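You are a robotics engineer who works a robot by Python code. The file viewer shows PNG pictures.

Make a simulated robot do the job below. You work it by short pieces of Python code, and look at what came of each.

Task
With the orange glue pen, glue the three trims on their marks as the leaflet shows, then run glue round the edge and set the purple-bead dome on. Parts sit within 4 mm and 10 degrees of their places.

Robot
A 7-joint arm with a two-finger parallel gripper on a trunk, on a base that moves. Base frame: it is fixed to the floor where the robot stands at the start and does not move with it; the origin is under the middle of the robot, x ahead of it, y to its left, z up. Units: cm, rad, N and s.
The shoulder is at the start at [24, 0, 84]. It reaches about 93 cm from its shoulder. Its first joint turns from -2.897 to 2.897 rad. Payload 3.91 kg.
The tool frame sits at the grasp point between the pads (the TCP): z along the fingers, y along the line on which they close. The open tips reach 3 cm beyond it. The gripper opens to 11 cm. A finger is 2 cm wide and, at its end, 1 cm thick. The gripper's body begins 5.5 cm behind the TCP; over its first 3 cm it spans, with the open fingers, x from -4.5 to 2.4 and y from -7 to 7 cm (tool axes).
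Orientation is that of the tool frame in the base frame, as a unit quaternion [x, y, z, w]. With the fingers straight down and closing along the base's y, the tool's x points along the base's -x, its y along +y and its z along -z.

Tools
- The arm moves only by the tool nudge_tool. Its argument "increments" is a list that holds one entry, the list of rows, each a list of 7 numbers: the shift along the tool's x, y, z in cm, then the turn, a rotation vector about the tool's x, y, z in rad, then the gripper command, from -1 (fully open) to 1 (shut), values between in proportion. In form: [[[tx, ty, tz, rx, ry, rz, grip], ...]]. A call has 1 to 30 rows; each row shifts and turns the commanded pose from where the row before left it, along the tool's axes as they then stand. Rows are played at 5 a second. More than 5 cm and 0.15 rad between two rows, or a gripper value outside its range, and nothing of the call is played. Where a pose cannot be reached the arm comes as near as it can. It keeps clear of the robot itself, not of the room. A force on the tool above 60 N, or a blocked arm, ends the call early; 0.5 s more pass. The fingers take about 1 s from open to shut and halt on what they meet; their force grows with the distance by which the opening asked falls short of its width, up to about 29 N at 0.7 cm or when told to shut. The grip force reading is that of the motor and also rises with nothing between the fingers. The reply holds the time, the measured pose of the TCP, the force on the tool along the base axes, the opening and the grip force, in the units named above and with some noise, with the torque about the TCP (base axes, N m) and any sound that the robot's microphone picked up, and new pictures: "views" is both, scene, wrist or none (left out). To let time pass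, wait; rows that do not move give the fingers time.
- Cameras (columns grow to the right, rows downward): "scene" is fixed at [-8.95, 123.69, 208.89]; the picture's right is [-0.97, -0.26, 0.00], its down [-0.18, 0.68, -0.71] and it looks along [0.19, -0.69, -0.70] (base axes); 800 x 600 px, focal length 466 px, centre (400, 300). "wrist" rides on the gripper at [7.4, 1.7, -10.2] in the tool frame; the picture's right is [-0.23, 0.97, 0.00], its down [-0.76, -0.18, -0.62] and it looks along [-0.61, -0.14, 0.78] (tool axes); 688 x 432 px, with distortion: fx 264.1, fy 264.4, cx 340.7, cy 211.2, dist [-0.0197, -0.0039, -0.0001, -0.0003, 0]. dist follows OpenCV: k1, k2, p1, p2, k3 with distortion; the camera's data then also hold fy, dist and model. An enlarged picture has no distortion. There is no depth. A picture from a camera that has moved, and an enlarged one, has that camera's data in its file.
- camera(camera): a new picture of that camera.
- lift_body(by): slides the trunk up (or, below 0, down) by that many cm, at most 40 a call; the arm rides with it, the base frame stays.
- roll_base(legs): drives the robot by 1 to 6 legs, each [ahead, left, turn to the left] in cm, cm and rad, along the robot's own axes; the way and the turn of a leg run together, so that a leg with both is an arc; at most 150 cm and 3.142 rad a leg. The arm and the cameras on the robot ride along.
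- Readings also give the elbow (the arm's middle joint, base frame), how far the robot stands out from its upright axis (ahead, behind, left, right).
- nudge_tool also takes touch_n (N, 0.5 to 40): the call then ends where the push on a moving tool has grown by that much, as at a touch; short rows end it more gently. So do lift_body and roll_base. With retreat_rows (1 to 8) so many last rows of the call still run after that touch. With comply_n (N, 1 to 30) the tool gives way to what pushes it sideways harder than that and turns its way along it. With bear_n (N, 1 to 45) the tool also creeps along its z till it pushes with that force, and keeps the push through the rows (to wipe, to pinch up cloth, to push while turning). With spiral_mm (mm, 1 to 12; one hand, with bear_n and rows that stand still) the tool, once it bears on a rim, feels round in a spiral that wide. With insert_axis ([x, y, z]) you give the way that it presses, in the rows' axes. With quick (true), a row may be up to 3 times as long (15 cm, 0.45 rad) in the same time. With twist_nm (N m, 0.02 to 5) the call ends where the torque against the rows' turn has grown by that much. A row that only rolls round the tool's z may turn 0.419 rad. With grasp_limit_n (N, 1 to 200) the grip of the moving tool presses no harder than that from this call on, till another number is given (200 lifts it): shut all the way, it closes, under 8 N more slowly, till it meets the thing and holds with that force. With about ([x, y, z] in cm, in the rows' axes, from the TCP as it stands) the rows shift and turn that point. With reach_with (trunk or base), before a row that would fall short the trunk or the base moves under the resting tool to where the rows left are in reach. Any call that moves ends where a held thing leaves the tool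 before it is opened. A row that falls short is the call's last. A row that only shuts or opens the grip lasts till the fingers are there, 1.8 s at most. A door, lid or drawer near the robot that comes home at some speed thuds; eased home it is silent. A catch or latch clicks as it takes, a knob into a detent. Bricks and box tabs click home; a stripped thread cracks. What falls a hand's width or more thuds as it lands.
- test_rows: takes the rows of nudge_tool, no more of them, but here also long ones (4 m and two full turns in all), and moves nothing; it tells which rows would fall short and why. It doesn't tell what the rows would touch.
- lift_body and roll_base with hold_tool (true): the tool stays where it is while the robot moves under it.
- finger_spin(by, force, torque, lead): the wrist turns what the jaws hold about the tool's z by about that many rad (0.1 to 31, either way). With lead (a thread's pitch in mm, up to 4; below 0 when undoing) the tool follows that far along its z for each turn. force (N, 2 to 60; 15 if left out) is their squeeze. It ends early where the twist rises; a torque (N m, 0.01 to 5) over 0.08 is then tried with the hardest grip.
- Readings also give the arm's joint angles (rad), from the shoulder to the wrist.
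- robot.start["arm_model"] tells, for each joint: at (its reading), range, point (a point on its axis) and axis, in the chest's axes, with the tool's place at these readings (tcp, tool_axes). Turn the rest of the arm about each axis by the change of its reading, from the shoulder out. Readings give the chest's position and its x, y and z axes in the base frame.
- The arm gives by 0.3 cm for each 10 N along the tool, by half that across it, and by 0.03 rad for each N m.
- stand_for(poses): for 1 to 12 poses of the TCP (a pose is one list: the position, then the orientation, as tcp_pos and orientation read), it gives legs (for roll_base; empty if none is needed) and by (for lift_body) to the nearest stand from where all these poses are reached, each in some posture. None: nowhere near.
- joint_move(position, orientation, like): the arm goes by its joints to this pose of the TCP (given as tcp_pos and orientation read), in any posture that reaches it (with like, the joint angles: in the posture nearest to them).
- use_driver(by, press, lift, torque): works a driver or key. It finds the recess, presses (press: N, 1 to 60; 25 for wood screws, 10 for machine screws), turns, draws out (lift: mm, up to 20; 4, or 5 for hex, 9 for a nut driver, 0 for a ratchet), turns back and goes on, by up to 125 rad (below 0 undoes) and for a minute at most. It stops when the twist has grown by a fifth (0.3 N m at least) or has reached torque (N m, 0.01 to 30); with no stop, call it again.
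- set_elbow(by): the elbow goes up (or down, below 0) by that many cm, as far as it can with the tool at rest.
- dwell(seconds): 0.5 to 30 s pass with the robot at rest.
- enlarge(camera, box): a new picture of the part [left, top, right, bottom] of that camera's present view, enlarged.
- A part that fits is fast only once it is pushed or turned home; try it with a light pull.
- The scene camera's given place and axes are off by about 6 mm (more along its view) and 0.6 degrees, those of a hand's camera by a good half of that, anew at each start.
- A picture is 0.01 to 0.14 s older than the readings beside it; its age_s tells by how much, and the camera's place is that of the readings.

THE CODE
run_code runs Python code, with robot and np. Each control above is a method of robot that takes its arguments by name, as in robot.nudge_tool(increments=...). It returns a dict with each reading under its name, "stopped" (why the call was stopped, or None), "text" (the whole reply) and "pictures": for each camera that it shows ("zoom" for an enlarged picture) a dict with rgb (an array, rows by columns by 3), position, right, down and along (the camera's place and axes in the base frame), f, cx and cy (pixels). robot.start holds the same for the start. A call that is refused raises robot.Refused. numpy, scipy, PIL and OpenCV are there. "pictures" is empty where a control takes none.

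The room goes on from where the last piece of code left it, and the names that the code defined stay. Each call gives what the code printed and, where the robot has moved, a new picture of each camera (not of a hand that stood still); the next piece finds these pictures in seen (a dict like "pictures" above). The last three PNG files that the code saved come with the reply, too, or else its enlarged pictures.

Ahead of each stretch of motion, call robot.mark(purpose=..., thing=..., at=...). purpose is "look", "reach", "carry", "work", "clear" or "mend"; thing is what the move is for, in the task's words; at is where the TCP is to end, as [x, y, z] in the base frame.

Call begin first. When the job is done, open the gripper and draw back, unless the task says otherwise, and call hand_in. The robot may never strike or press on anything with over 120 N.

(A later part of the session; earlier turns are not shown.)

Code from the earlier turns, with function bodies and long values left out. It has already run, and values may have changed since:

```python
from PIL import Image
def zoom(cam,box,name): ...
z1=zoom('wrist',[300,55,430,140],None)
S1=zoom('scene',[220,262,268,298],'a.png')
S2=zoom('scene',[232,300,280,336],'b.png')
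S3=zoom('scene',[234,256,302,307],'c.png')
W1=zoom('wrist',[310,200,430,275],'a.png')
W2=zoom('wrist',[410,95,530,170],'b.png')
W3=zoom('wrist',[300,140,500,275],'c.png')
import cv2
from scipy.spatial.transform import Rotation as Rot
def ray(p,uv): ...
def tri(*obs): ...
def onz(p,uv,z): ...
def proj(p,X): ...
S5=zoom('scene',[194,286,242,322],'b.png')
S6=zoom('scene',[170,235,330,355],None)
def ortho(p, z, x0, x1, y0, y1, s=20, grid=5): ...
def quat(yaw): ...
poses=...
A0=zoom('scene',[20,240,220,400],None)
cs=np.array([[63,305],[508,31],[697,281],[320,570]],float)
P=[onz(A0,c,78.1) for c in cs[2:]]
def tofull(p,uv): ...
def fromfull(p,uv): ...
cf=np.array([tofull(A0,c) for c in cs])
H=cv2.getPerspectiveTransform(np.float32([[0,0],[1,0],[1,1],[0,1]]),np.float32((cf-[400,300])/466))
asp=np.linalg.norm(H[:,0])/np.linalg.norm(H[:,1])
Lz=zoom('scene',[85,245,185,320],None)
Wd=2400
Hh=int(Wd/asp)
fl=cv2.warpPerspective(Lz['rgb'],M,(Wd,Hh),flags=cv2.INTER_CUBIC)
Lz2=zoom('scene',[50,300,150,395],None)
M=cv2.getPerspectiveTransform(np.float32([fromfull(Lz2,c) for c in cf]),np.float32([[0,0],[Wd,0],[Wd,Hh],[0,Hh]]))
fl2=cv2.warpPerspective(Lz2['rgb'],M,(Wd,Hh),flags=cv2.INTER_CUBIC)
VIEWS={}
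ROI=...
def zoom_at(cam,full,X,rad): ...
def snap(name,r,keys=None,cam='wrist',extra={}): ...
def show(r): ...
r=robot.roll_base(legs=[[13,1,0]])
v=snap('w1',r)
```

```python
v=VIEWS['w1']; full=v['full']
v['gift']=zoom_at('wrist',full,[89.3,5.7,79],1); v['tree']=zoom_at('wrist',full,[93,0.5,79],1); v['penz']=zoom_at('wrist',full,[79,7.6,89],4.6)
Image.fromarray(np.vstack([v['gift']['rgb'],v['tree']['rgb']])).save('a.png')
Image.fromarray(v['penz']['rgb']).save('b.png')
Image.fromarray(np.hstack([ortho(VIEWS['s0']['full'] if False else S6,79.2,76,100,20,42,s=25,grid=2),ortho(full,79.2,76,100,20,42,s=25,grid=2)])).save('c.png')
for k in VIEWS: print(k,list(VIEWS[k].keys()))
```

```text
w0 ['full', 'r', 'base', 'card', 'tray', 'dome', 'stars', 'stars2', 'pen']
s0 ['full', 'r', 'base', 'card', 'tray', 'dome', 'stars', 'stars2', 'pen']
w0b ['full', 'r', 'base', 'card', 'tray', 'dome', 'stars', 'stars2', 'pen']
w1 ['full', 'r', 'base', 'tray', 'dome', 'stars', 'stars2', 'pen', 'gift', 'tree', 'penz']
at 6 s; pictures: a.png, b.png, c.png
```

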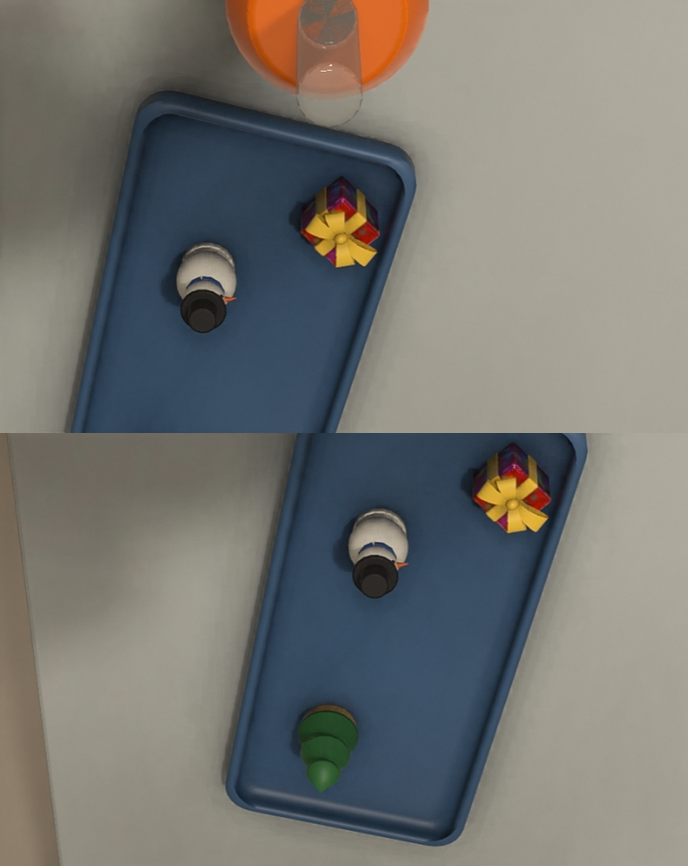

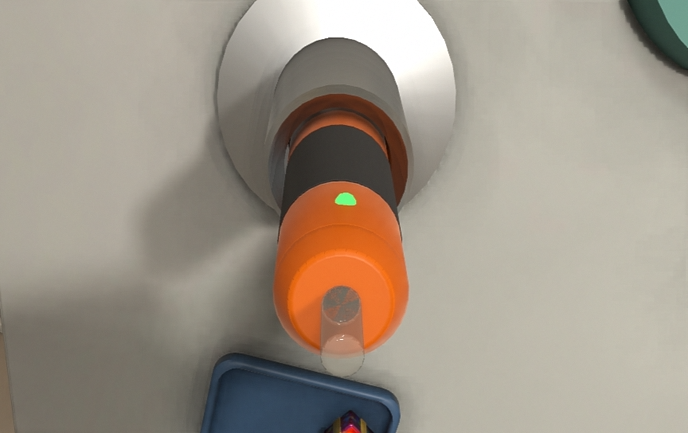

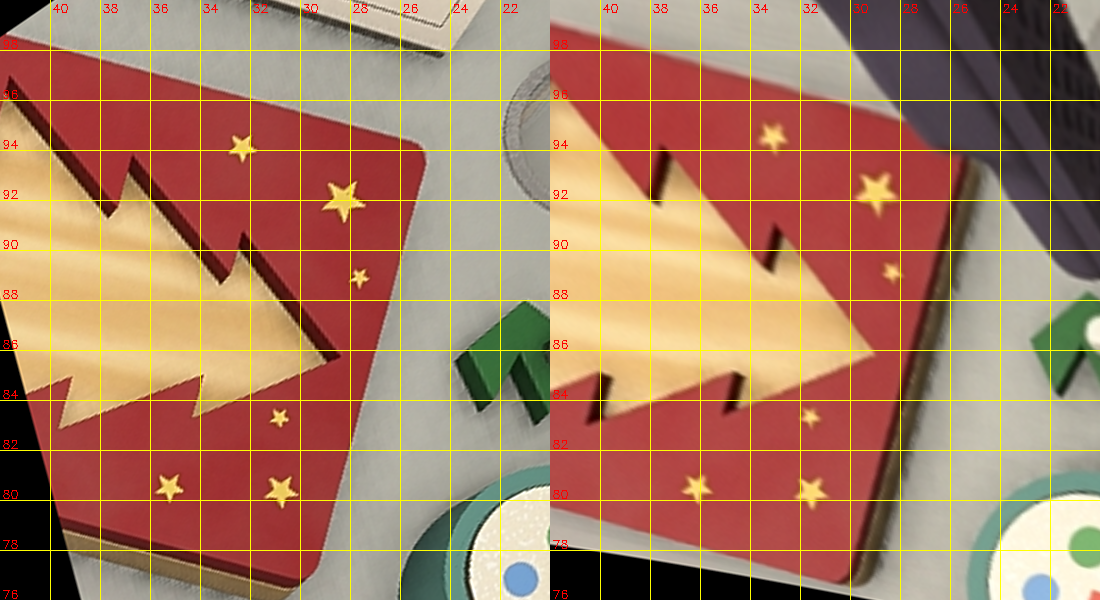

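```python
from scipy import ndimage as ndi
from scipy.optimize import least_squares
FEAT={'green':([77.8,20.25,80.3],'base','g',1.6),'blue':([76.1,22.1,80.3],'base','b',1.4),'red':([75.35,19.65,80.3],'base','r',1.6),
 's1':([94.2,32.7,79.6],'stars','y',1.3),'s2':([92.1,28.6,79.6],'stars','y',1.6),'s3':([89,28,79.6],'stars','y',1.2),
 's4':([83.3,31.2,79.6],'stars2','y',1.1),'s5':([80.4,31.1,79.6],'stars2','y',1.4),'s6':([80.5,35.6,79.6],'stars2','y',1.3),
 'bead':([95.5,17.4,83.3],'dome','p',1.6),'led':([77.9,8.0,92.2],'pen','l',1.0)}
def score(im,kind):
    f=im.astype(float)+1; R,G,B=f[...,0],f[...,1],f[...,2]
    if kind=='g': return (G-R)/G>0.15
    if kind=='b': return (B-R)/B>0.14
    if kind=='r': return (R-G)/R>0.33
    if kind=='y': return (G/R>0.56)&((R-B)/R>0.25)
    if kind=='p': return ((B-G)/B>0.2)
    if kind=='l': return (G>R*1.15)&(G>170)
AREA={}
def blob(p,X,kind,rad,planar=True,s=60):
    X=np.array(X,float); n=int(rad*s); g=np.arange(-n,n+1)/s
    if planar: e1,e2=np.array([1.,0,0]),np.array([0,1.,0])
    else:
        d=X-p['position'];d/=np.linalg.norm(d);e1=np.cross(d,[0.3,0.5,0.1]);e1/=np.linalg.norm(e1);e2=np.cross(d,e1)
    A,B=np.meshgrid(g,g,indexing='ij');P=X+A[...,None]*e1+B[...,None]*e2
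    uv=proj(p,P).astype(np.float32)
    im=cv2.remap(p['rgb'],uv[...,0]+OFF,uv[...,1]+OFF,cv2.INTER_CUBIC)
    Hh,Ww=p['rgb'].shape[:2]; ok=(uv[...,0]>2)&(uv[...,0]<Ww-3)&(uv[...,1]>2)&(uv[...,1]<Hh-3)
    m=ndi.binary_fill_holes(score(im,kind)&ok); lab,nl=ndi.label(m)
    best=None
    for i in range(1,nl+1):
        mm=lab==i
        if mm.sum()<0.02*s*s: continue
        dl=ndi.binary_dilation(mm,iterations=2)
        if (dl&~ok).any() or dl[0].any() or dl[-1].any() or dl[:,0].any() or dl[:,-1].any(): continue
        c=np.array([A[mm].mean(),B[mm].mean()])
        if best is None or np.linalg.norm(c)<np.linalg.norm(best[0]): best=(c,mm.sum()/s/s)
    if best is None: return None
    return proj(p,X+best[0][0]*e1+best[0][1]*e2),best[1]
OFF=np.float32(0.0)
OBS={}
def detect(vn,names=None,corr=None):
    v=VIEWS[vn]
    for n in (names or FEAT):
        X,k,kind,rad=FEAT[n]
        if k not in v: continue
        p=v[k] if corr is None else corr(vn,v[k])
        b=blob(p,X,kind,rad,planar=kind not in 'pl')
        if b is not None:
            OBS[vn,n]=(k,b[0]); print(vn,n,b[0],'area %.2f'%b[1], onz(p,b[0],X[2]))
for vn in VIEWS: detect(vn)
```

```text
w0 blue [393.96 213.96] area 1.59 [76.59 22.08 80.3 ]
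w0 red [305.93 190.85] area 0.65 [75.41 19.8  80.3 ]
w0 s4 [307.86 289.56] area 0.26 [83.75 31.53 79.6 ]
w0 s5 [335.72 182.29] area 0.72 [80.74 31.49 79.6 ]
w0 s6 [542.23 148.35] area 0.54 [80.92 36.02 79.6 ]
w0 bead [373.58 299.76] area 0.46 [95.96 17.47 83.3 ]
w0 led [351.09 164.44] area 0.09 [78.24  7.97 92.2 ]
s0 green [383.67 288.87] area 1.89 [77.81 20.22 80.3 ]
s0 blue [394.27 314.62] area 1.47 [76.1  22.07 80.3 ]
s0 red [422.96 289.84] area 1.76 [75.37 19.65 80.3 ]
s0 s1 [334.32 328.46] area 0.60 [93.77 32.62 79.6 ]
s0 s2 [399.89 288.52] area 1.22 [91.67 28.59 79.6 ]
s0 s3 [448.96 290.76] area 0.28 [88.6  27.96 79.6 ]
s0 s4 [392.01 279.22] area 0.30 [83.01 31.13 79.6 ]
s0 s5 [435.25 287.96] area 0.78 [80.08 31.07 79.6 ]
s0 s6 [395.46 341.7 ] area 0.58 [80.22 35.53 79.6 ]
s0 bead [385.41 274.86] area 0.99 [95.33 17.76 83.3 ]
s0 led [416.11 321.23] area 0.08 [77.71  8.2  92.2 ]
w0b blue [393.25 208.94] area 1.58 [76.43 22.   80.3 ]
w0b red [304.67 185.75] area 0.65 [75.26 19.74 80.3 ]
w0b s4 [303.62 286.73] area 0.25 [83.54 31.4  79.6 ]
w0b s5 [331.7 179.3] area 0.71 [80.55 31.37 79.6 ]
w0b s6 [538.53 145.28] area 0.53 [80.72 35.88 79.6 ]
w0b bead [371.99 294.74] area 0.44 [95.67 17.39 83.3 ]
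w0b led [347.24 161.41] area 0.08 [78.09  7.94 92.2 ]
w1 green [310.46 179.7 ] area 2.02 [77.96 20.09 80.3 ]
w1 blue [386.46  86.22] area 1.56 [76.23 21.97 80.3 ]
w1 red [292.89  77.2 ] area 1.88 [75.47 19.53 80.3 ]
w1 s1 [463.23 286.27] area 0.56 [94.33 32.86 79.6 ]
w1 s2 [330.59 248.42] area 1.18 [92.14 28.77 79.6 ]
w1 s3 [327.45 149.19] area 0.26 [88.97 28.13 79.6 ]
w1 s4 [298.79 288.64] area 0.26 [83.26 31.38 79.6 ]
w1 s5 [330.67 157.34] area 0.71 [80.27 31.34 79.6 ]
w1 s6 [531.99 115.92] area 0.53 [80.45 35.86 79.6 ]
w1 bead [371.41 284.87] area 0.97 [95.81 17.43 83.3 ]
w1 led [343.3  149.07] area 0.06 [77.69  7.91 92.2 ]
at 6 s; pictures: none, as the robot has not moved
```

```python
for k in [('w0','red'),('w0b','red'),('w0','bead'),('w0b','bead')]: OBS.pop(k,None)
VIEWS['s0'].update(S1=S1,S2=S2,S3=S3,S5=S5); VIEWS['w0'].update(W1=W1,W2=W2,W3=W3,z1=z1)
MAN={('s0','stickbase'):('S1',(589,90)),('w0','stickbase'):('W1',(416,299)),('w1','stickbase'):('penz',(341.5,304.5)),
 ('s0','hat'):('S1',(410,274)),('w0','hat'):('W1',(227,250)),('w1','hat'):('gift',(202.5,319.5)),
 ('s0','treetip'):('S1',(278,160)),('w0','treetip'):('W1',(172,389)),('w1','treetip'):('tree',(321.5,792-433)),
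 ('s0','knot'):('S1',(381,393)),('w1','knot'):('gift',(341.5,238.5)),
 ('s0','nose'):('S1',(402,314)),('w0','nose'):('W1',(252,228.5)),('w1','nose'):('gift',(237,298.5)),
 ('s0','cardTL'):('S2',(567,158)),('w0','cardTL'):('z1',(687-120,432-11)),('w1','cardTL'):('base',(66,110)),
 ('s0','cardTR'):('S3',(657,388)),('w0','cardTR'):('z1',(687-630,432-46))}
OBS.update({k:(a,np.array(b,float)) for k,(a,b) in MAN.items()})
def axes(p): return np.stack([p['right'],p['down'],p['along']],1)
def apply(p,d):
    # d: 6-vector in camera axes (cm, rad)
    R=axes(p); q=dict(p); q['position']=p['position']+R@d[:3]; R2=R@Rot.from_rotvec(d[3:]).as_matrix()
    q['right'],q['down'],q['along']=R2.T; return q
CAL={'w':np.zeros(6),'s':np.zeros(6),'v':{}}; PTS={}
def corr(vn,p,own=True):
    if vn[0]=='s': return apply(p,CAL['s'])
    d=CAL['w']+(CAL['v'].get(vn,0) if own else 0); return apply(p,d)
SIGP,SIGR=0.05,0.002
ZPRI={}
def BA(verbose=True):
    names=sorted({n for _,n in OBS if sum(1 for a,b in OBS if b==n)>=2})
    obs=[(vn,n,VIEWS[vn][k],uv) for (vn,n),(k,uv) in OBS.items() if n in names]
    wv=sorted({o[0] for o in obs if o[0][0]=='w'})
    X0=np.array([tri(*[(corr(o[0],o[2]),o[3]) for o in obs if o[1]==n])[0] for n in names])
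    x0=np.concatenate([CAL['w'],CAL['s'],np.zeros(6*len(wv)),X0.ravel()])
    def res(x):
        w,s=x[:6],x[6:12];V=x[12:12+6*len(wv)].reshape(-1,6);X=x[12+6*len(wv):].reshape(-1,3)
        out=[]
        for vn,n,p,uv in obs:
            q=apply(p,s if vn[0]=='s' else w+V[wv.index(vn)])
            sig=0.7 if (n in FEAT and FEAT[n][2]!='l') else 2.0
            out+=list((proj(q,X[names.index(n)])-uv)/sig)
        out+=list(w/np.array([.25]*3+[.005]*3))+list(s/np.array([.5,.5,1.0]+[.008]*3))+list((V/np.array([SIGP]*3+[SIGR]*3)).ravel())
        for n,(z,sg) in ZPRI.items(): out.append((X[names.index(n),2]-z)/sg)
        return np.array(out)
    so=least_squares(res,x0,x_scale='jac',loss='soft_l1',f_scale=2.0)
    x=so.x; CAL['w'],CAL['s']=x[:6],x[6:12]
    CAL['v']={vn:x[12+6*i:18+6*i] for i,vn in enumerate(wv)}
    X=x[12+6*len(wv):].reshape(-1,3); sd=np.sqrt(np.diag(np.linalg.inv(so.jac.T@so.jac)))
    SD=sd[12+6*len(wv):].reshape(-1,3)
    for n,a in zip(names,X): PTS[n]=a
    if verbose:
        print('wrist',x[:3],x[3:6]*1000,'sd',sd[:3],sd[3:6]*1000);print('scene',x[6:9],x[9:12]*1000)
        for vn in wv: print(' ',vn,CAL['v'][vn][:3],CAL['v'][vn][3:]*1000)
        for n,a,b in zip(names,X,SD): print(n,a,b)
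        rr=so.fun[:2*len(obs)].reshape(-1,2); print('rms',np.sqrt((rr**2).mean()),[(o[0],o[1],e) for o,e in zip(obs,rr) if np.abs(e).max()>2])
BA()
v=VIEWS['w1']
Image.fromarray(ortho(corr('w1',v['tray']),78.4,85,101,-6,9,s=50,grid=1)).save('a.png')
```

```text
wrist [ 0.04  0.   -0.  ] [ 3.57 -2.55 -0.75] sd [0.25 0.24 0.25] [3.5  4.03 3.55]
scene [ 0.08 -0.08  0.38] [ 0.66 -0.48  6.33]
  w0 [-0.01 -0.03  0.01] [ 1.45 -0.64 -0.49]
  w0b [ 0.    0.01 -0.  ] [-0.73  0.54  0.48]
  w1 [ 0.01  0.01 -0.  ] [-0.11 -0.3  -0.1 ]
bead [95.31 17.25 83.72] [0.33 0.3  0.33]
blue [76.07 21.75 80.8 ] [0.29 0.29 0.31]
cardTL [74.82 13.73 78.74] [0.3  0.3  0.32]
cardTR [70.78  0.79 78.75] [0.3  0.31 0.36]
green [77.77 19.89 80.8 ] [0.3  0.29 0.31]
hat [89.62  2.28 81.62] [0.33 0.32 0.36]
knot [88.84  5.67 80.68] [0.33 0.32 0.36]
led [77.47  7.94 92.75] [0.28 0.28 0.29]
nose [89.65  3.04 80.9 ] [0.33 0.32 0.36]
red [75.32 19.34 80.81] [0.29 0.29 0.31]
s1 [93.7  32.24 80.27] [0.34 0.31 0.34]
s2 [91.57 28.26 80.28] [0.33 0.31 0.34]
s3 [88.49 27.65 80.28] [0.32 0.31 0.33]
s4 [82.92 30.84 80.27] [0.31 0.31 0.32]
s5 [80.   30.81 80.27] [0.31 0.3  0.32]
s6 [80.18 35.23 80.26] [0.31 0.31 0.32]
stickbase [78.68  7.59 94.51] [0.28 0.27 0.28]
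treetip [94.85 -0.55 81.97] [0.36 0.34 0.37]
rms 0.22658989490454728 []
at 6 s; pictures: a.png
```

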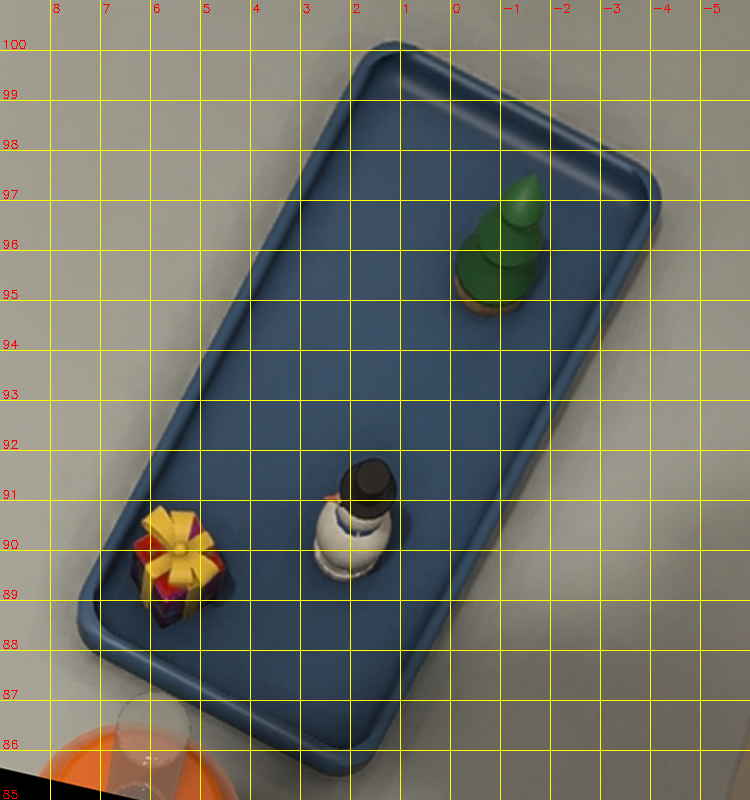

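```python
def Rof(yaw): return Rot.from_euler('z',yaw,degrees=True)*Rot.from_quat([0,1,0,0])
def yawof(R):
    y=R.apply([0,1,0]); return (np.degrees(np.arctan2(y[1],y[0]))-90+225)%360-225
def g_of(gap): return float(np.clip(1-gap/5.5,-1,1))
CMD={'p':np.array(r['tcp_pos'],float),'R':Rof(0)*Rot.identity(),'gap':11.0}
CMD['R']=Rot.from_quat(r['orientation'])
def rows_for(poses,start=None):
    p,R=(start or (CMD['p'],CMD['R'])); rows=[]
    for q,Q,gap in poses:
        t=R.inv().apply(np.array(q)-p); w=(R.inv()*Q).as_rotvec()
        rows.append([float(x) for x in (*t,*w,g_of(gap))]); p,R=np.array(q,float),Q
    return rows
def plan(wps,start=None,amax=45.,wmax=42.,v0=0.,v1=0.):
    """wps: (pos,yaw,gap,blend,vmax). Returns poses at 5 Hz along a rounded path."""
    if start is None: start=(CMD['p'],yawof(CMD['R']),CMD['gap'])
    N=[np.array([*start[0],start[1],start[2]],float)]+[np.array([*w[0],w[1],w[2]],float) for w in wps]
    bl=[0]+[w[3] for w in wps]; vm=[w[4] for w in wps]
    def L(a,b): return max(np.linalg.norm(b[:3]-a[:3]),1e-3)
    pts=[N[0]];vl=[vm[0]];cur=N[0]
    for i in range(1,len(N)):
        l0=L(N[i-1],N[i]); b=0 if i==len(N)-1 else min(bl[i],0.5*l0 if i>1 else 0.95*l0,0.5*L(N[i],N[i+1]) if i<len(N)-2 else 0.95*L(N[i],N[i+1]))
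        e=N[i]+(N[i-1]-N[i])*b/l0
        n=max(int(L(cur,e)/0.05),int(abs(e[3]-cur[3])/0.3),1)
        for t in np.arange(1,n+1)/n: pts.append(cur+(e-cur)*t);vl.append(vm[i-1])
        cur=e
        if b>0:
            f=N[i]+(N[i+1]-N[i])*b/L(N[i],N[i+1]); n=max(int(2*b/0.05),2)
            for t in np.arange(1,n+1)/n: pts.append((1-t)**2*e+2*t*(1-t)*N[i]+t*t*f);vl.append(vm[i-1]*(1-t)+vm[i]*t)
            cur=f
    P=np.array(pts);ds=np.maximum(np.linalg.norm(np.diff(P[:,:3],axis=0),axis=1),1e-6);dy=np.abs(np.diff(P[:,3]))
    v=np.minimum(np.array(vl,float),24.5); lim=wmax*ds/np.maximum(dy,1e-9); v[:-1]=np.minimum(v[:-1],lim); v[1:]=np.minimum(v[1:],lim)
    T=np.diff(P[:,:3],axis=0)/ds[:,None]; k=np.linalg.norm(np.diff(T,axis=0),axis=1)/(0.5*(ds[1:]+ds[:-1]))
    v[1:-1]=np.minimum(v[1:-1],np.maximum(np.sqrt(1.6*amax/np.maximum(k,1e-6)),2.0))
    v[0]=min(v[0],v0);v[-1]=min(v[-1],v1)
    for i in range(len(ds)): v[i+1]=min(v[i+1],np.sqrt(v[i]**2+2*amax*ds[i]))
    for i in range(len(ds)-1,-1,-1): v[i]=min(v[i],np.sqrt(v[i+1]**2+2*amax*ds[i]))
    t=np.concatenate([[0],np.cumsum(2*ds/np.maximum(v[1:]+v[:-1],1e-3))])
    n=int(np.ceil(t[-1]/0.2-1e-6)); ts=np.arange(1,n+1)/n*t[-1]
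    Q=np.stack([np.interp(ts,t,P[:,j]) for j in range(5)],1)
    return [(q[:3],Rof(q[3]),q[4]) for q in Q]
LOG=[]
def play(poses,quiet=False,**kw):
    global r
    rows=rows_for(poses); assert len(rows)<=30,len(rows)
    r=robot.nudge_tool(increments=[rows],**kw)
    CMD['p'],CMD['R'],CMD['gap']=np.array(poses[-1][0],float),poses[-1][1],poses[-1][2]
    e=np.array(r['tcp_pos'])-CMD['p']; w=(Rot.from_quat(r['orientation'])*CMD['R'].inv()).as_rotvec()
    LOG.append((r['time_s'],CMD['p'].copy(),CMD['R'],e,w,r['stopped']))
    if not quiet: print('t %.1f rows %d'%(r['time_s'],len(rows)),'tcp',r['tcp_pos'],'err',e,'mrad',np.round(w*1000),'F',r['force'],'gap',r['finger_gap'],r['finger_force'],'elbow',r['elbow'],'stopped',r['stopped'])
    return r
ps=plan([([78.8,7.6,97.5],-45,9,0,15)])
print(len(ps),robot.test_rows(increments=[rows_for(ps)])['text'])
robot.mark(purpose='reach',thing='orange glue pen',at=[78.7,7.6,92])
play(ps); print(r['text'])
v=snap('w2',r,extra={'gift':([89,5,79.5],1),'tree':([93,0.5,79.5],1),'penz':([78.7,7.6,94.5],2)}); print(v.keys())
Image.fromarray(np.vstack([v['gift']['rgb'],v['tree']['rgb']])).save('a.png');Image.fromarray(v['penz']['rgb']).save('b.png')
```

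```text
6 every row is in reach
t 7.3 rows 6 tcp [78.91, 7.53, 97.43] err [ 0.11 -0.07 -0.07] mrad [-1. -2. -3.] F [0.0, 0.2, 0.4] gap 9.01 0.1 elbow [60.92, -23.9, 119.69] stopped None
time_s: 7.3
tcp_pos: [78.91, 7.53, 97.43]
orientation: [0.384, 0.923, 0.0, 0.001]
force: [0.0, 0.2, 0.4]
moment: [0.01, 0.02, 0.03]
finger_gap: 9.01
finger_force: 0.1
joint angles: [0.913, 1.895, -1.492, 2.051, -1.25, 1.489, -1.215]
elbow: [60.92, -23.9, 119.69]
joints allow a turn about the tool's z of: [4.189, -1.745]
trunk travel left (down, up): [-59.5, 8.8]
robot x, y, heading: [13.07, 0.96, 0.006]
stands out: [71.4, 34.0, 34.0, 34.0]
chest position: [27.15, 1.09, 108.02]
chest axes: [[1.0, 0.0022, 0.0], [-0.0022, 1.0, 0.0], [0.0, 0.0, 1.0]]
dict_keys(['full', 'r', 'card', 'tray', 'dome', 'pen', 'gift', 'tree', 'penz'])
at 7 s; pictures: scene, wrist, a.png, b.png
```

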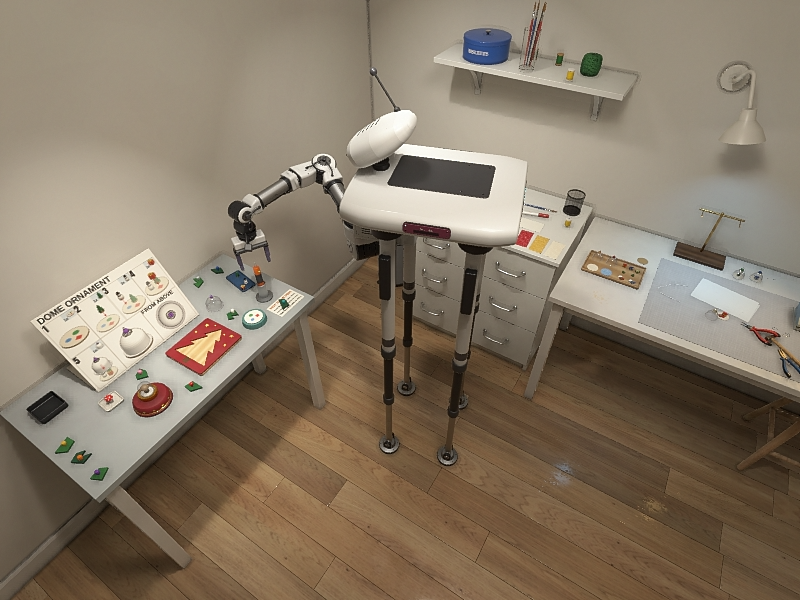

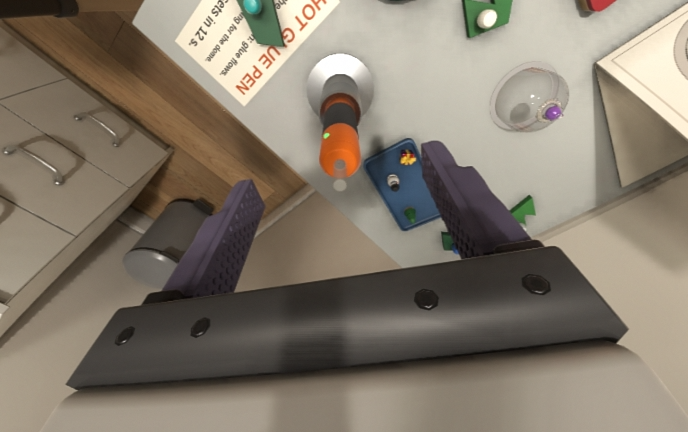

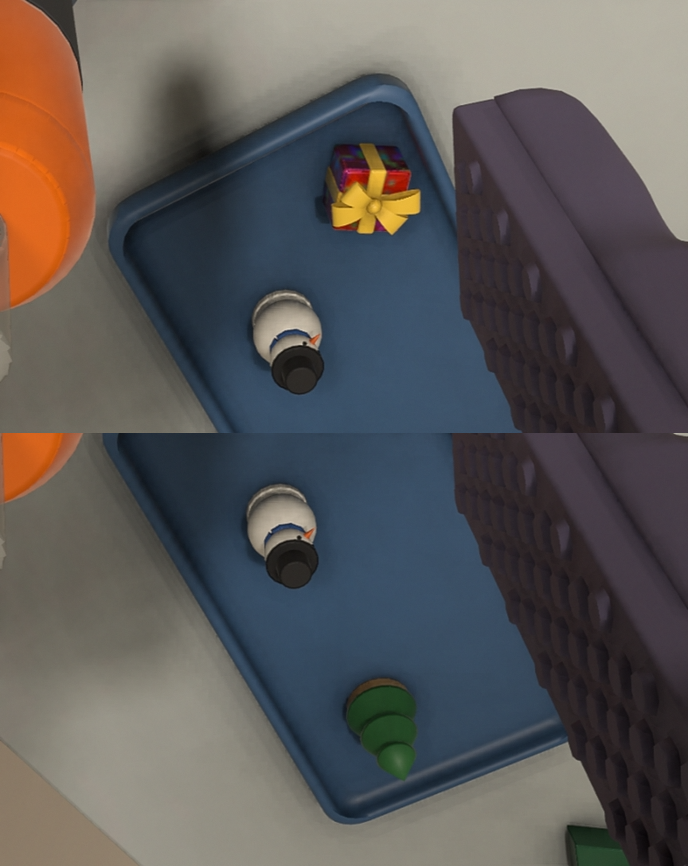

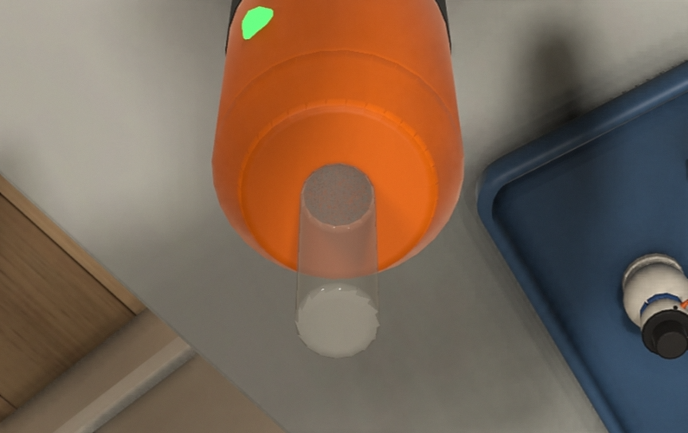

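```python
v=VIEWS['w2']; full=v['full']
v['cardz']=zoom_at('wrist',full,PTS['cardTR'],1)
def upd():
    for n in FEAT:
        if n in PTS: FEAT[n]=(list(PTS[n]),)+FEAT[n][1:]
upd(); detect('w2',['bead','led'],corr)
def addobs(vn,n,k,uv): OBS[vn,n]=(k,np.array(uv,float))
addobs('w2','stickbase','penz',(338.5,195.5)); addobs('w2','hat','gift',(300.5,380)); addobs('w2','knot','gift',(374,207)); addobs('w2','treetip','tree',(403.5,780-433)); addobs('w2','nose','gift',(320.5,333.5))
addobs('w2','sticktop','penz',(337.5,321)); addobs('w1','sticktop','gift',(329,95)); addobs('s0','sticktop','S1',(570,21))
def crop(p,uv,h=30,s=8,marks=()):
    u,w=int(round(uv[0])),int(round(uv[1])); im=cv2.copyMakeBorder(p['rgb'],h,h,h,h,cv2.BORDER_CONSTANT)[w:w+2*h+1,u:u+2*h+1]
    im=cv2.resize(im,None,fx=s,fy=s,interpolation=cv2.INTER_CUBIC)
    for m in [uv,*marks]:
        c=(int((m[0]-u+h+.5)*s),int((m[1]-w+h+.5)*s)); cv2.drawMarker(im,c,(0,255,255),cv2.MARKER_CROSS,12,1)
    return im
c=proj(corr('w2',v['cardz']),PTS['cardTR']); print(c)
Image.fromarray(v['cardz']['rgb']).save('a.png'); Image.fromarray(v['dome']['rgb']).save('b.png')
BA()
```

```text
w2 bead [398.54 253.02] area 0.96 [95.16 17.54 83.72]
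w2 led [292.72 158.24] area 0.06 [77.29  8.21 92.75]
[351.85 223.  ]
wrist [0.36 0.08 0.05] [ 2.84 -0.91 -1.24] sd [0.1  0.17 0.2 ] [2.35 2.7  3.13]
scene [ 0.03 -0.03  0.4 ] [ 0.38 -1.89  5.72]
  w0 [-0.01 -0.02  0.  ] [ 1.21 -0.52 -0.7 ]
  w0b [ 0.    0.01 -0.  ] [-0.89  0.71  0.43]
  w1 [ 0.02  0.01 -0.02] [-0.08  0.13 -0.2 ]
  w2 [0.   0.   0.02] [ 0.22 -0.46  0.27]
bead [95.44 17.62 83.82] [0.17 0.13 0.3 ]
blue [76.22 22.07 80.89] [0.13 0.14 0.29]
cardTL [74.99 14.06 78.83] [0.13 0.13 0.3 ]
cardTR [70.97  1.14 78.85] [0.14 0.14 0.34]
green [77.92 20.22 80.9 ] [0.13 0.14 0.29]
hat [89.77  2.65 81.73] [0.15 0.13 0.33]
knot [88.99  6.05 80.79] [0.15 0.13 0.33]
led [77.64  8.29 92.8 ] [0.11 0.1  0.27]
nose [89.8   3.41 81.01] [0.15 0.13 0.33]
red [75.48 19.66 80.9 ] [0.13 0.14 0.29]
s1 [93.81 32.59 80.39] [0.19 0.17 0.31]
s2 [91.68 28.6  80.39] [0.17 0.16 0.3 ]
s3 [88.61 27.99 80.39] [0.16 0.16 0.3 ]
s4 [83.05 31.17 80.38] [0.16 0.16 0.3 ]
s5 [80.13 31.13 80.37] [0.15 0.16 0.29]
s6 [80.3  35.54 80.36] [0.16 0.18 0.29]
stickbase [78.84  7.93 94.58] [0.1  0.1  0.27]
sticktop [78.84  7.91 96.68] [0.1  0.1  0.27]
treetip [94.99 -0.15 82.08] [0.19 0.15 0.34]
rms 0.23688532517486136 []
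at 7 s; pictures: a.png, b.png
```

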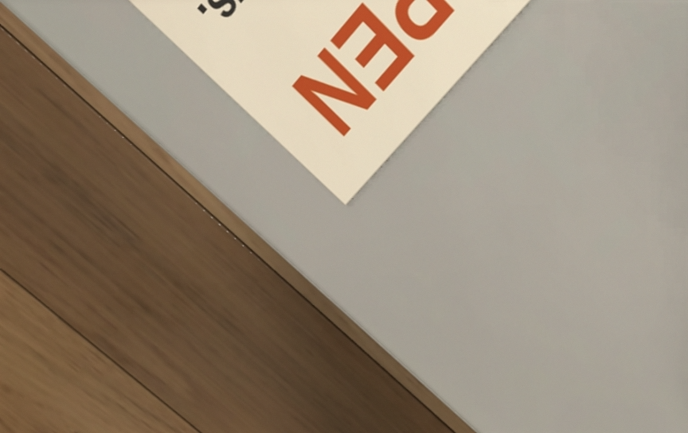

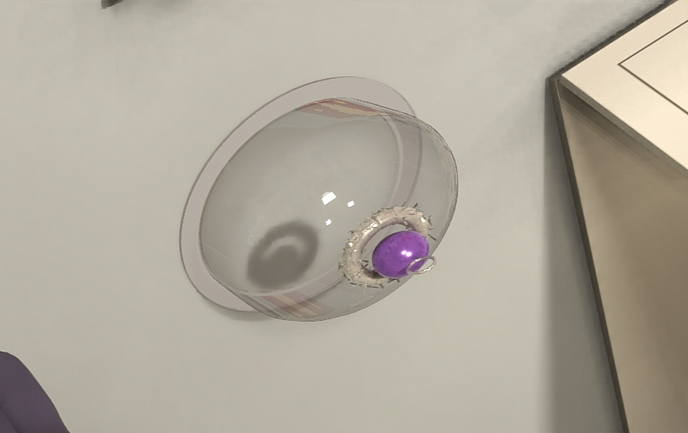

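```python
addobs('w2','cardTR','cardz',(345.5,204.5)); BA(False); print(PTS['stickbase'])
ps=plan([([78.8,7.92,93.2],-90,5.5,0,15)])
play(ps)
v=snap('w3',r,keys=['tray','dome','card','pen'],extra={}); full=v['full']
for k,X,rad in [('gift',[89.3,4.5,80],1),('tree',[93.5,0.5,80],1),('penz',[78.8,7.9,95],2.2),('cardz',PTS['cardTR'],1)]:
    z=zoom_at('wrist',full,X,rad)
    if z is not None: v[k]=z
print(v.keys())
Image.fromarray(np.vstack([v['gift']['rgb'],v['tree']['rgb']])).save('a.png');Image.fromarray(np.vstack([v['penz']['rgb'],v['cardz']['rgb']])).save('b.png')
```

```text
[78.84  7.93 94.58]
t 9.0 rows 6 tcp [78.73, 8.16, 93.12] err [-0.07  0.24 -0.08] mrad [ 1. -7. -0.] F [0.1, -1.0, -0.5] gap 5.46 0.1 elbow [61.35, -23.42, 119.04] stopped None
dict_keys(['full', 'r', 'tray', 'card', 'pen', 'gift', 'tree', 'penz', 'cardz'])
at 9 s; pictures: scene, wrist, a.png, b.png
```

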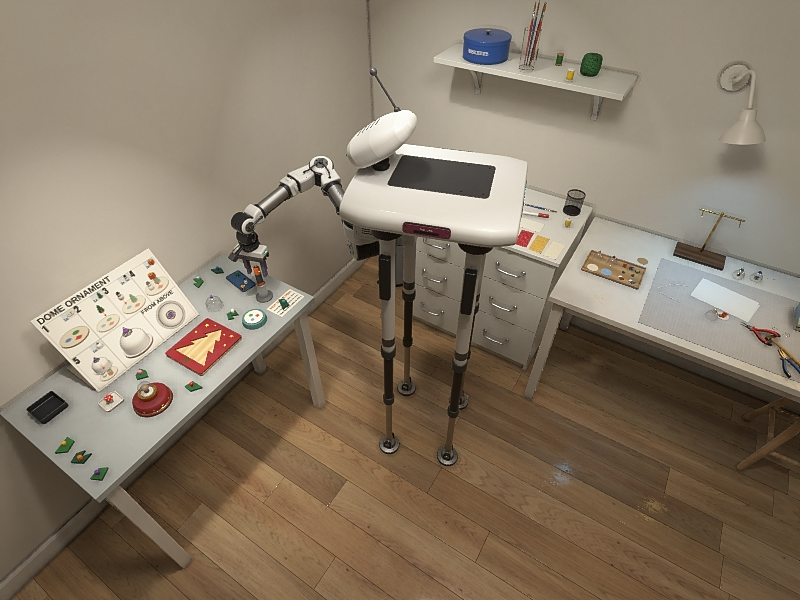

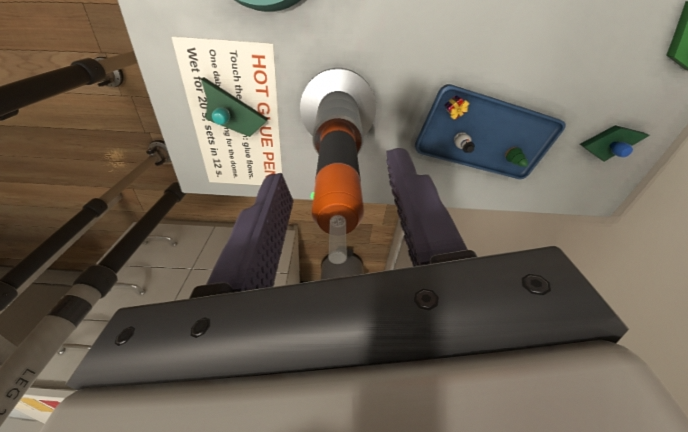

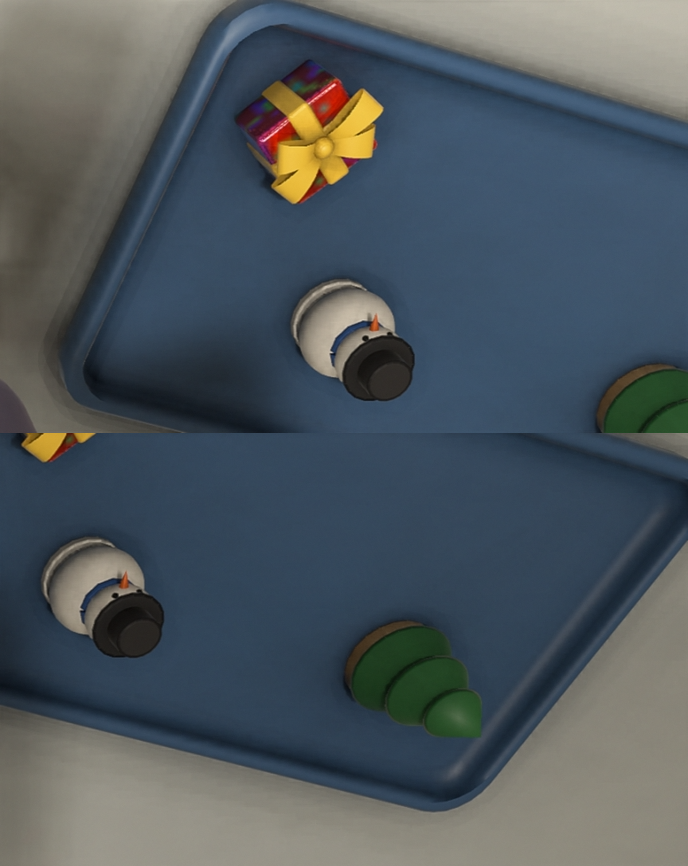

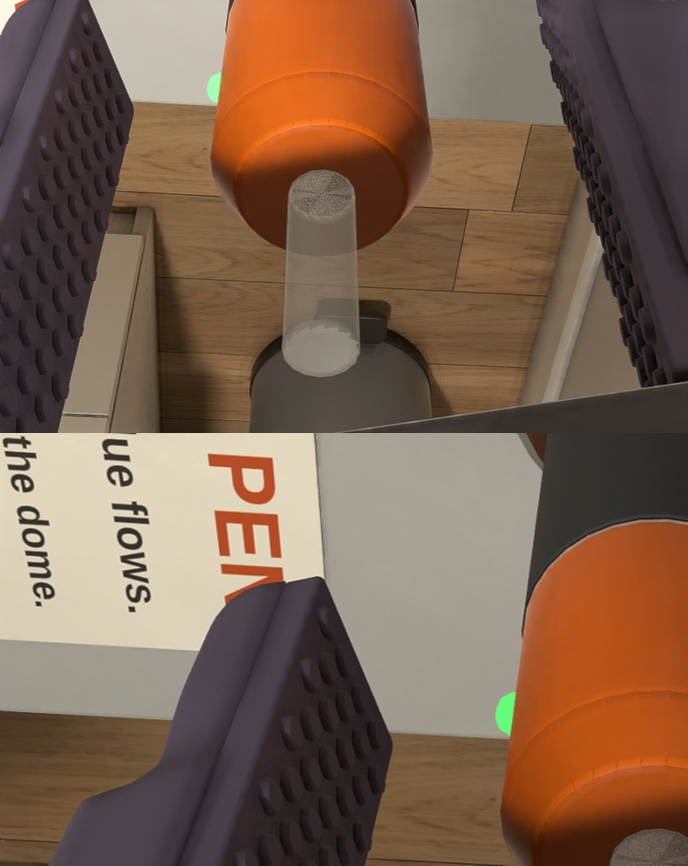

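```python
R0=r
for i in range(6):
    q=robot.dwell(seconds=0.5); p=robot.camera(camera='wrist')['pictures']['wrist']
    print(q['time_s'],q['tcp_pos'],q['orientation'],q['force'],q['joint angles'],p['position'],p['along']*1000,q['chest position'])
p=VIEWS['w3']['full'];print(R0['joint angles'],p['position'],p['along']*1000)
a=VIEWS['w3']['gift']; b=zoom_at('wrist',p,[89.3,4.5,80],1)
print(cv2.phaseCorrelate(a['rgb'].mean(2),b['rgb'].mean(2)))
```

```text
9.5 [78.74, 8.15, 93.12] [0.706, 0.708, 0.003, 0.002] [0.1, -0.2, 0.2] [0.89, 1.881, -1.595, 2.082, -1.314, 1.396, -0.405] [ 80.36  15.45 103.44] [-134.5 -606.3 -783.8] [27.15, 1.09, 107.97]
10.0 [78.73, 8.16, 93.12] [0.706, 0.708, 0.003, 0.003] [-0.4, -1.0, 0.2] [0.89, 1.881, -1.595, 2.082, -1.314, 1.398, -0.405] [ 80.36  15.45 103.44] [-134.4 -606.2 -783.9] [27.15, 1.09, 107.97]
10.5 [78.73, 8.16, 93.12] [0.706, 0.708, 0.003, 0.003] [-0.6, 0.0, -0.5] [0.89, 1.881, -1.595, 2.082, -1.314, 1.398, -0.405] [ 80.36  15.45 103.44] [-134.4 -606.2 -783.8] [27.15, 1.09, 107.97]
11.0 [78.74, 8.16, 93.12] [0.706, 0.708, 0.003, 0.003] [-0.2, 0.0, -0.6] [0.89, 1.881, -1.595, 2.082, -1.314, 1.398, -0.405] [ 80.36  15.45 103.44] [-134.3 -606.2 -783.8] [27.15, 1.09, 107.97]
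11.5 [78.74, 8.16, 93.12] [0.706, 0.708, 0.003, 0.003] [-0.9, -0.5, 0.2] [0.89, 1.881, -1.595, 2.082, -1.314, 1.398, -0.405] [ 80.36  15.45 103.44] [-134.3 -606.2 -783.8] [27.15, 1.09, 107.97]
12.0 [78.74, 8.16, 93.12] [0.706, 0.708, 0.003, 0.003] [0.0, -0.3, 0.6] [0.89, 1.881, -1.595, 2.082, -1.314, 1.398, -0.405] [ 80.36  15.45 103.44] [-134.3 -606.2 -783.9] [27.15, 1.09, 107.97]
[0.888, 1.883, -1.595, 2.082, -1.314, 1.398, -0.401] [ 80.39  15.35 103.51] [-137.2 -608.2 -781.8]
((-0.7616030602100636, 3.4601833589826754), 0.7723791593903678)
at 12 s; pictures: scene, wrist, 098_zoom.png
```

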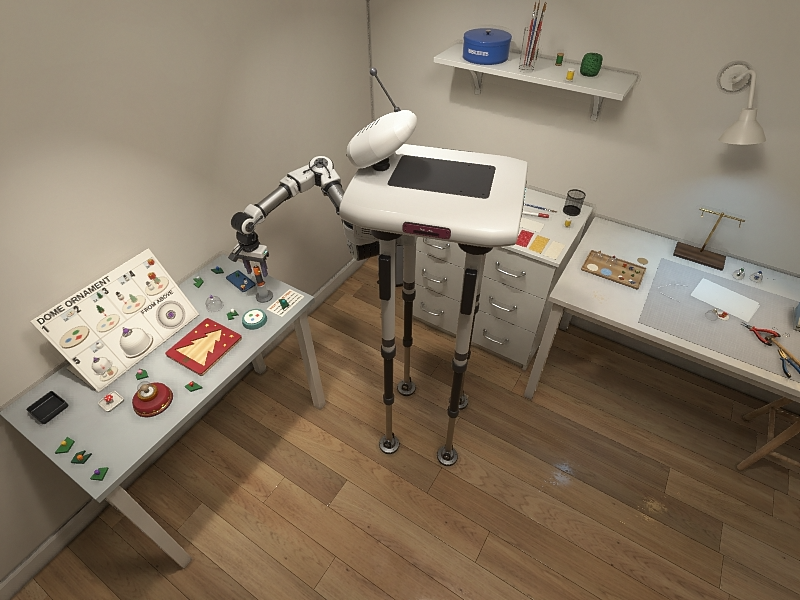

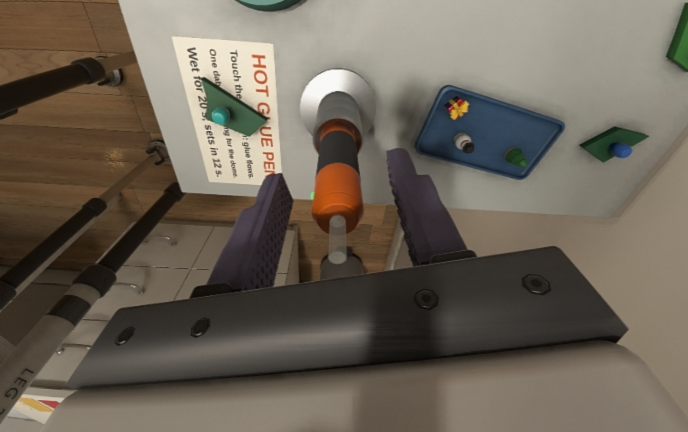

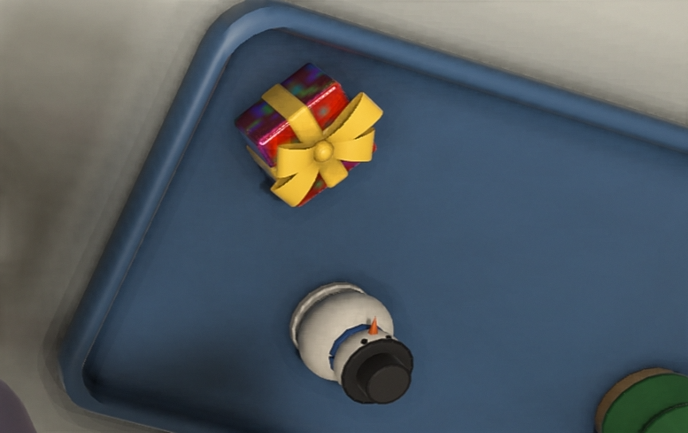

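```python
old=VIEWS['w3']
v=snap('w3',q,keys=['tray','card']); full=v['full']
for k,X,rad in [('gift',[89.3,4.5,80],1),('tree',[93.5,0.5,80],1),('penz',[78.8,7.9,95],2.2),('cardz',PTS['cardTL'],1)]:
    v[k]=zoom_at('wrist',full,X,rad)
def track(pa,pb,uv):
    a=cv2.cvtColor(pa['rgb'],cv2.COLOR_RGB2GRAY);b=cv2.cvtColor(pb['rgb'],cv2.COLOR_RGB2GRAY)
    n,st,e=cv2.calcOpticalFlowPyrLK(a,b,np.float32([[uv]]),None,winSize=(41,41),maxLevel=3); return n[0,0]
for n,k,uv in [('hat','gift',(390.5,380.5)),('knot','gift',(323.5,147.5)),('nose','gift',(375,314)),('treetip','tree',(479,735-433)),('stickbase','penz',(322,193.5)),('sticktop','penz',(321.5,349))]:
    addobs('w3',n,k,track(old[k],v[k],uv))
v['fL']=robot.enlarge(camera='wrist',box=[220,150,334,222])['pictures']['zoom']
v['fR']=robot.enlarge(camera='wrist',box=[355,125,469,197])['pictures']['zoom']
Image.fromarray(np.vstack([v['fL']['rgb'],v['fR']['rgb']])).save('a.png'); Image.fromarray(v['cardz']['rgb']).save('b.png')
Image.fromarray(np.hstack([crop(VIEWS['w3'][OBS['w3',n][0]],OBS['w3',n][1],h=40,s=3) for n in ['hat','knot','treetip','stickbase']])).save('c.png')
```

```text
at 12 s; pictures: a.png, b.png, c.png
```

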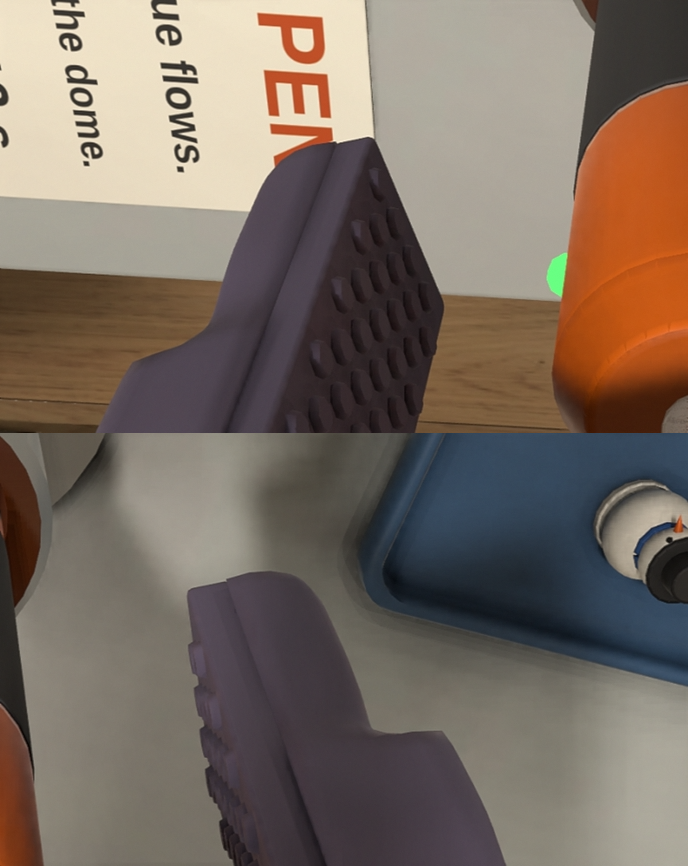

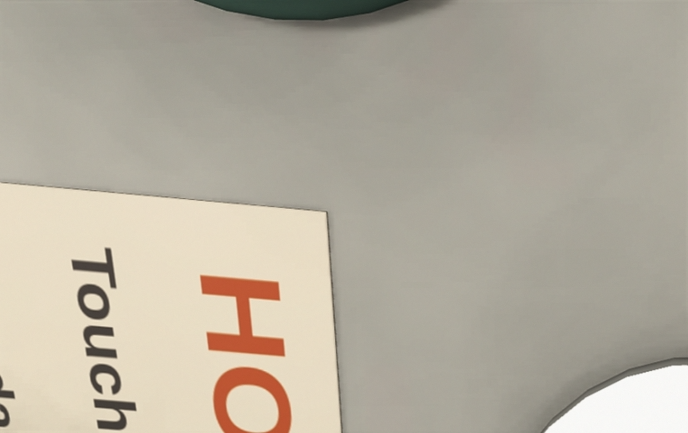

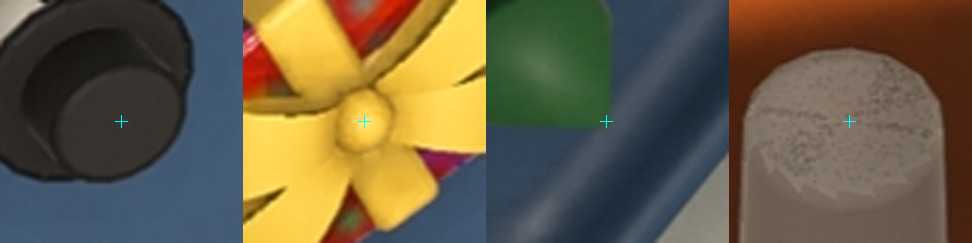

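```python
addobs('w3','cardTL','cardz',(327,211.5))
# nominal camera axes in the tool frame, from the start picture
pw=robot.start['pictures']['wrist']
Ms=[];Ts=[]
for vn in ['w0','w0b','w1','w2','w3']:
    vv=VIEWS[vn];Rt=Rot.from_quat(vv['r']['orientation']);Ms.append(Rt.inv()*Rot.from_matrix(axes(vv['full'])));Ts.append(Rt.inv().apply(vv['full']['position']-np.array(vv['r']['tcp_pos'])))
print(np.array(Ts)); MC=Rot.concatenate(Ms).mean(); TC=np.mean(Ts,0); print(MC.as_matrix()*100,[(m*MC.inv()).as_rotvec()*1000 for m in Ms])
def intool(p):
    q=dict(p); q['position']=TC.copy(); q['right'],q['down'],q['along']=MC.as_matrix().T; return q
FOBS=[(VIEWS['w3']['fL'],(372,139),1,-1,5.48),(VIEWS['w3']['fL'],(443,305),-1,-1,5.48),(VIEWS['w3']['fR'],(189,157),1,1,5.48),(VIEWS['w2']['gift'],(454,108),1,1,9.01),(W2,(179,259),1,1,11.0),(VIEWS['w2']['gift'],(461,317),-1,1,9.01)]
SIGV={'w0':(0.04,0.0015),'w3':(0.02,0.0007)}
def BA(verbose=True):
    names=sorted({n for _,n in OBS if sum(1 for a,b in OBS if b==n)>=2})
    obs=[(vn,n,VIEWS[vn][k],uv) for (vn,n),(k,uv) in OBS.items() if n in names]
    wv=sorted({o[0] for o in obs if o[0][0]=='w'}); nv=6*len(wv)
    X0=np.array([tri(*[(corr(o[0],o[2]),o[3]) for o in obs if o[1]==n])[0] for n in names])
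    x0=np.concatenate([CAL['w'],CAL['s'],np.zeros(nv),X0.ravel(),[0.97,0.05,2.97]])
    sv=np.array([[SIGV.get(vn,(SIGP,SIGR))[0]]*3+[SIGV.get(vn,(SIGP,SIGR))[1]]*3 for vn in wv])
    def res(x):
        w,s=x[:6],x[6:12];V=x[12:12+nv].reshape(-1,6);X=x[12+nv:-3].reshape(-1,3);fx,fy,fz=x[-3:]
        out=[]
        for vn,n,p,uv in obs:
            q=apply(p,s if vn[0]=='s' else w+V[wv.index(vn)])
            sig=0.5 if (n in FEAT and FEAT[n][2]!='l') else (3.0 if n=='led' else 1.2)
            out+=list((proj(q,X[names.index(n)])-uv)/sig)
        for p,uv,sx,sy,gap in FOBS: out+=list((proj(apply(intool(p),w),[sx*fx,sy*(gap/2+fy),fz])-uv)/2.5)
        out+=[(fx-0.97)/0.04,(fy-0.05)/0.07,(fz-2.97)/0.05]
        out+=list(w/np.array([.25]*3+[.005]*3))+list(s/np.array([.5,.5,1.0]+[.008]*3))+list((V/sv).ravel())
        for n,(z,sg) in ZPRI.items(): out.append((X[names.index(n),2]-z)/sg)
        return np.array(out)
    so=least_squares(res,x0,x_scale='jac',loss='soft_l1',f_scale=2.0)
    x=so.x; CAL['w'],CAL['s']=x[:6],x[6:12]
    CAL['v']={vn:x[12+6*i:18+6*i] for i,vn in enumerate(wv)}
    X=x[12+nv:-3].reshape(-1,3); sd=np.sqrt(np.diag(np.linalg.inv(so.jac.T@so.jac)))
    SD=sd[12+nv:-3].reshape(-1,3)
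    for n,a in zip(names,X): PTS[n]=a
    if verbose:
        print('wrist',x[:3],x[3:6]*1000,'sd',sd[:3],sd[3:6]*1000);print('scene',x[6:9],x[9:12]*1000,'finger',x[-3:])
        for vn in wv: print(' ',vn,CAL['v'][vn][:3],CAL['v'][vn][3:]*1000)
        for n,a,b in zip(names,X,SD): print(n,a,b)
        rr=so.fun[:2*len(obs)].reshape(-1,2); print('rms',np.sqrt((rr**2).mean()),[(o[0],o[1],e) for o,e in zip(obs,rr) if np.abs(e).max()>2],so.fun[2*len(obs):2*len(obs)+2*len(FOBS)])
BA()
```

```text
[[  7.32   1.49 -10.27]
 [  7.59   1.57 -10.32]
 [  7.43   1.56 -10.24]
 [  7.45   1.55 -10.3 ]
 [  7.29   1.73 -10.31]]
[[-22.66 -76.11 -60.78]
 [ 97.4  -17.65 -14.21]
 [  0.09 -62.42  78.13]] [array([ 0.01, -2.37,  0.48]), array([1.28, 1.08, 0.67]), array([-0.21, -1.06, -0.36]), array([-1.46, -0.11, -1.33]), array([0.38, 2.47, 0.54])]
wrist [ 0.34 -0.46  0.7 ] [4.5  1.85 0.11] sd [0.02 0.04 0.1 ] [1.6  1.58 1.8 ]
scene [0.42 0.05 0.09] [-3.46 -2.88  6.  ] finger [0.98 0.08 2.95]
  w0 [-0.04 -0.01  0.  ] [ 0.59 -1.   -0.18]
  w0b [-0.01  0.03  0.  ] [-1.67  0.17  0.7 ]
  w1 [0.02 0.06 0.01] [-1.31 -0.4   0.17]
  w2 [0.06 0.03 0.07] [ 1.27 -1.11 -0.23]
  w3 [-0.03 -0.01 -0.01] [-0.01 -0.09  0.18]
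bead [95.62 17.73 82.83] [0.08 0.06 0.12]
blue [76.28 22.21 79.91] [0.05 0.06 0.1 ]
cardTL [75.07 14.15 77.78] [0.04 0.04 0.1 ]
cardTR [71.01  1.18 77.77] [0.04 0.05 0.11]
green [78.   20.34 79.92] [0.04 0.05 0.11]
hat [89.93  2.67 80.67] [0.06 0.06 0.12]
knot [89.14  6.1  79.73] [0.06 0.06 0.12]
led [77.71  8.31 91.86] [0.06 0.05 0.13]
nose [89.94  3.45 79.97] [0.06 0.06 0.12]
red [75.53 19.79 79.92] [0.04 0.05 0.1 ]
s1 [93.98 32.79 79.43] [0.09 0.09 0.12]
s2 [91.84 28.78 79.43] [0.08 0.08 0.12]
s3 [88.75 28.16 79.42] [0.07 0.08 0.11]
s4 [83.15 31.36 79.42] [0.07 0.08 0.11]
s5 [80.22 31.32 79.42] [0.06 0.08 0.11]
s6 [80.39 35.76 79.43] [0.07 0.09 0.11]
stickbase [78.92  7.94 93.63] [0.03 0.03 0.08]
sticktop [78.91  7.93 95.77] [0.03 0.03 0.08]
treetip [95.19 -0.15 81.  ] [0.08 0.08 0.13]
rms 0.39820698601931104 [('w1', 'cardTL', array([-2.07, -0.06]))] [ 0.19 -0.3   0.96  2.04 -0.86  0.31  0.35 -0.1  -0.12  0.01  1.01 -4.98]
at 12 s; pictures: none, as the robot has not moved
```

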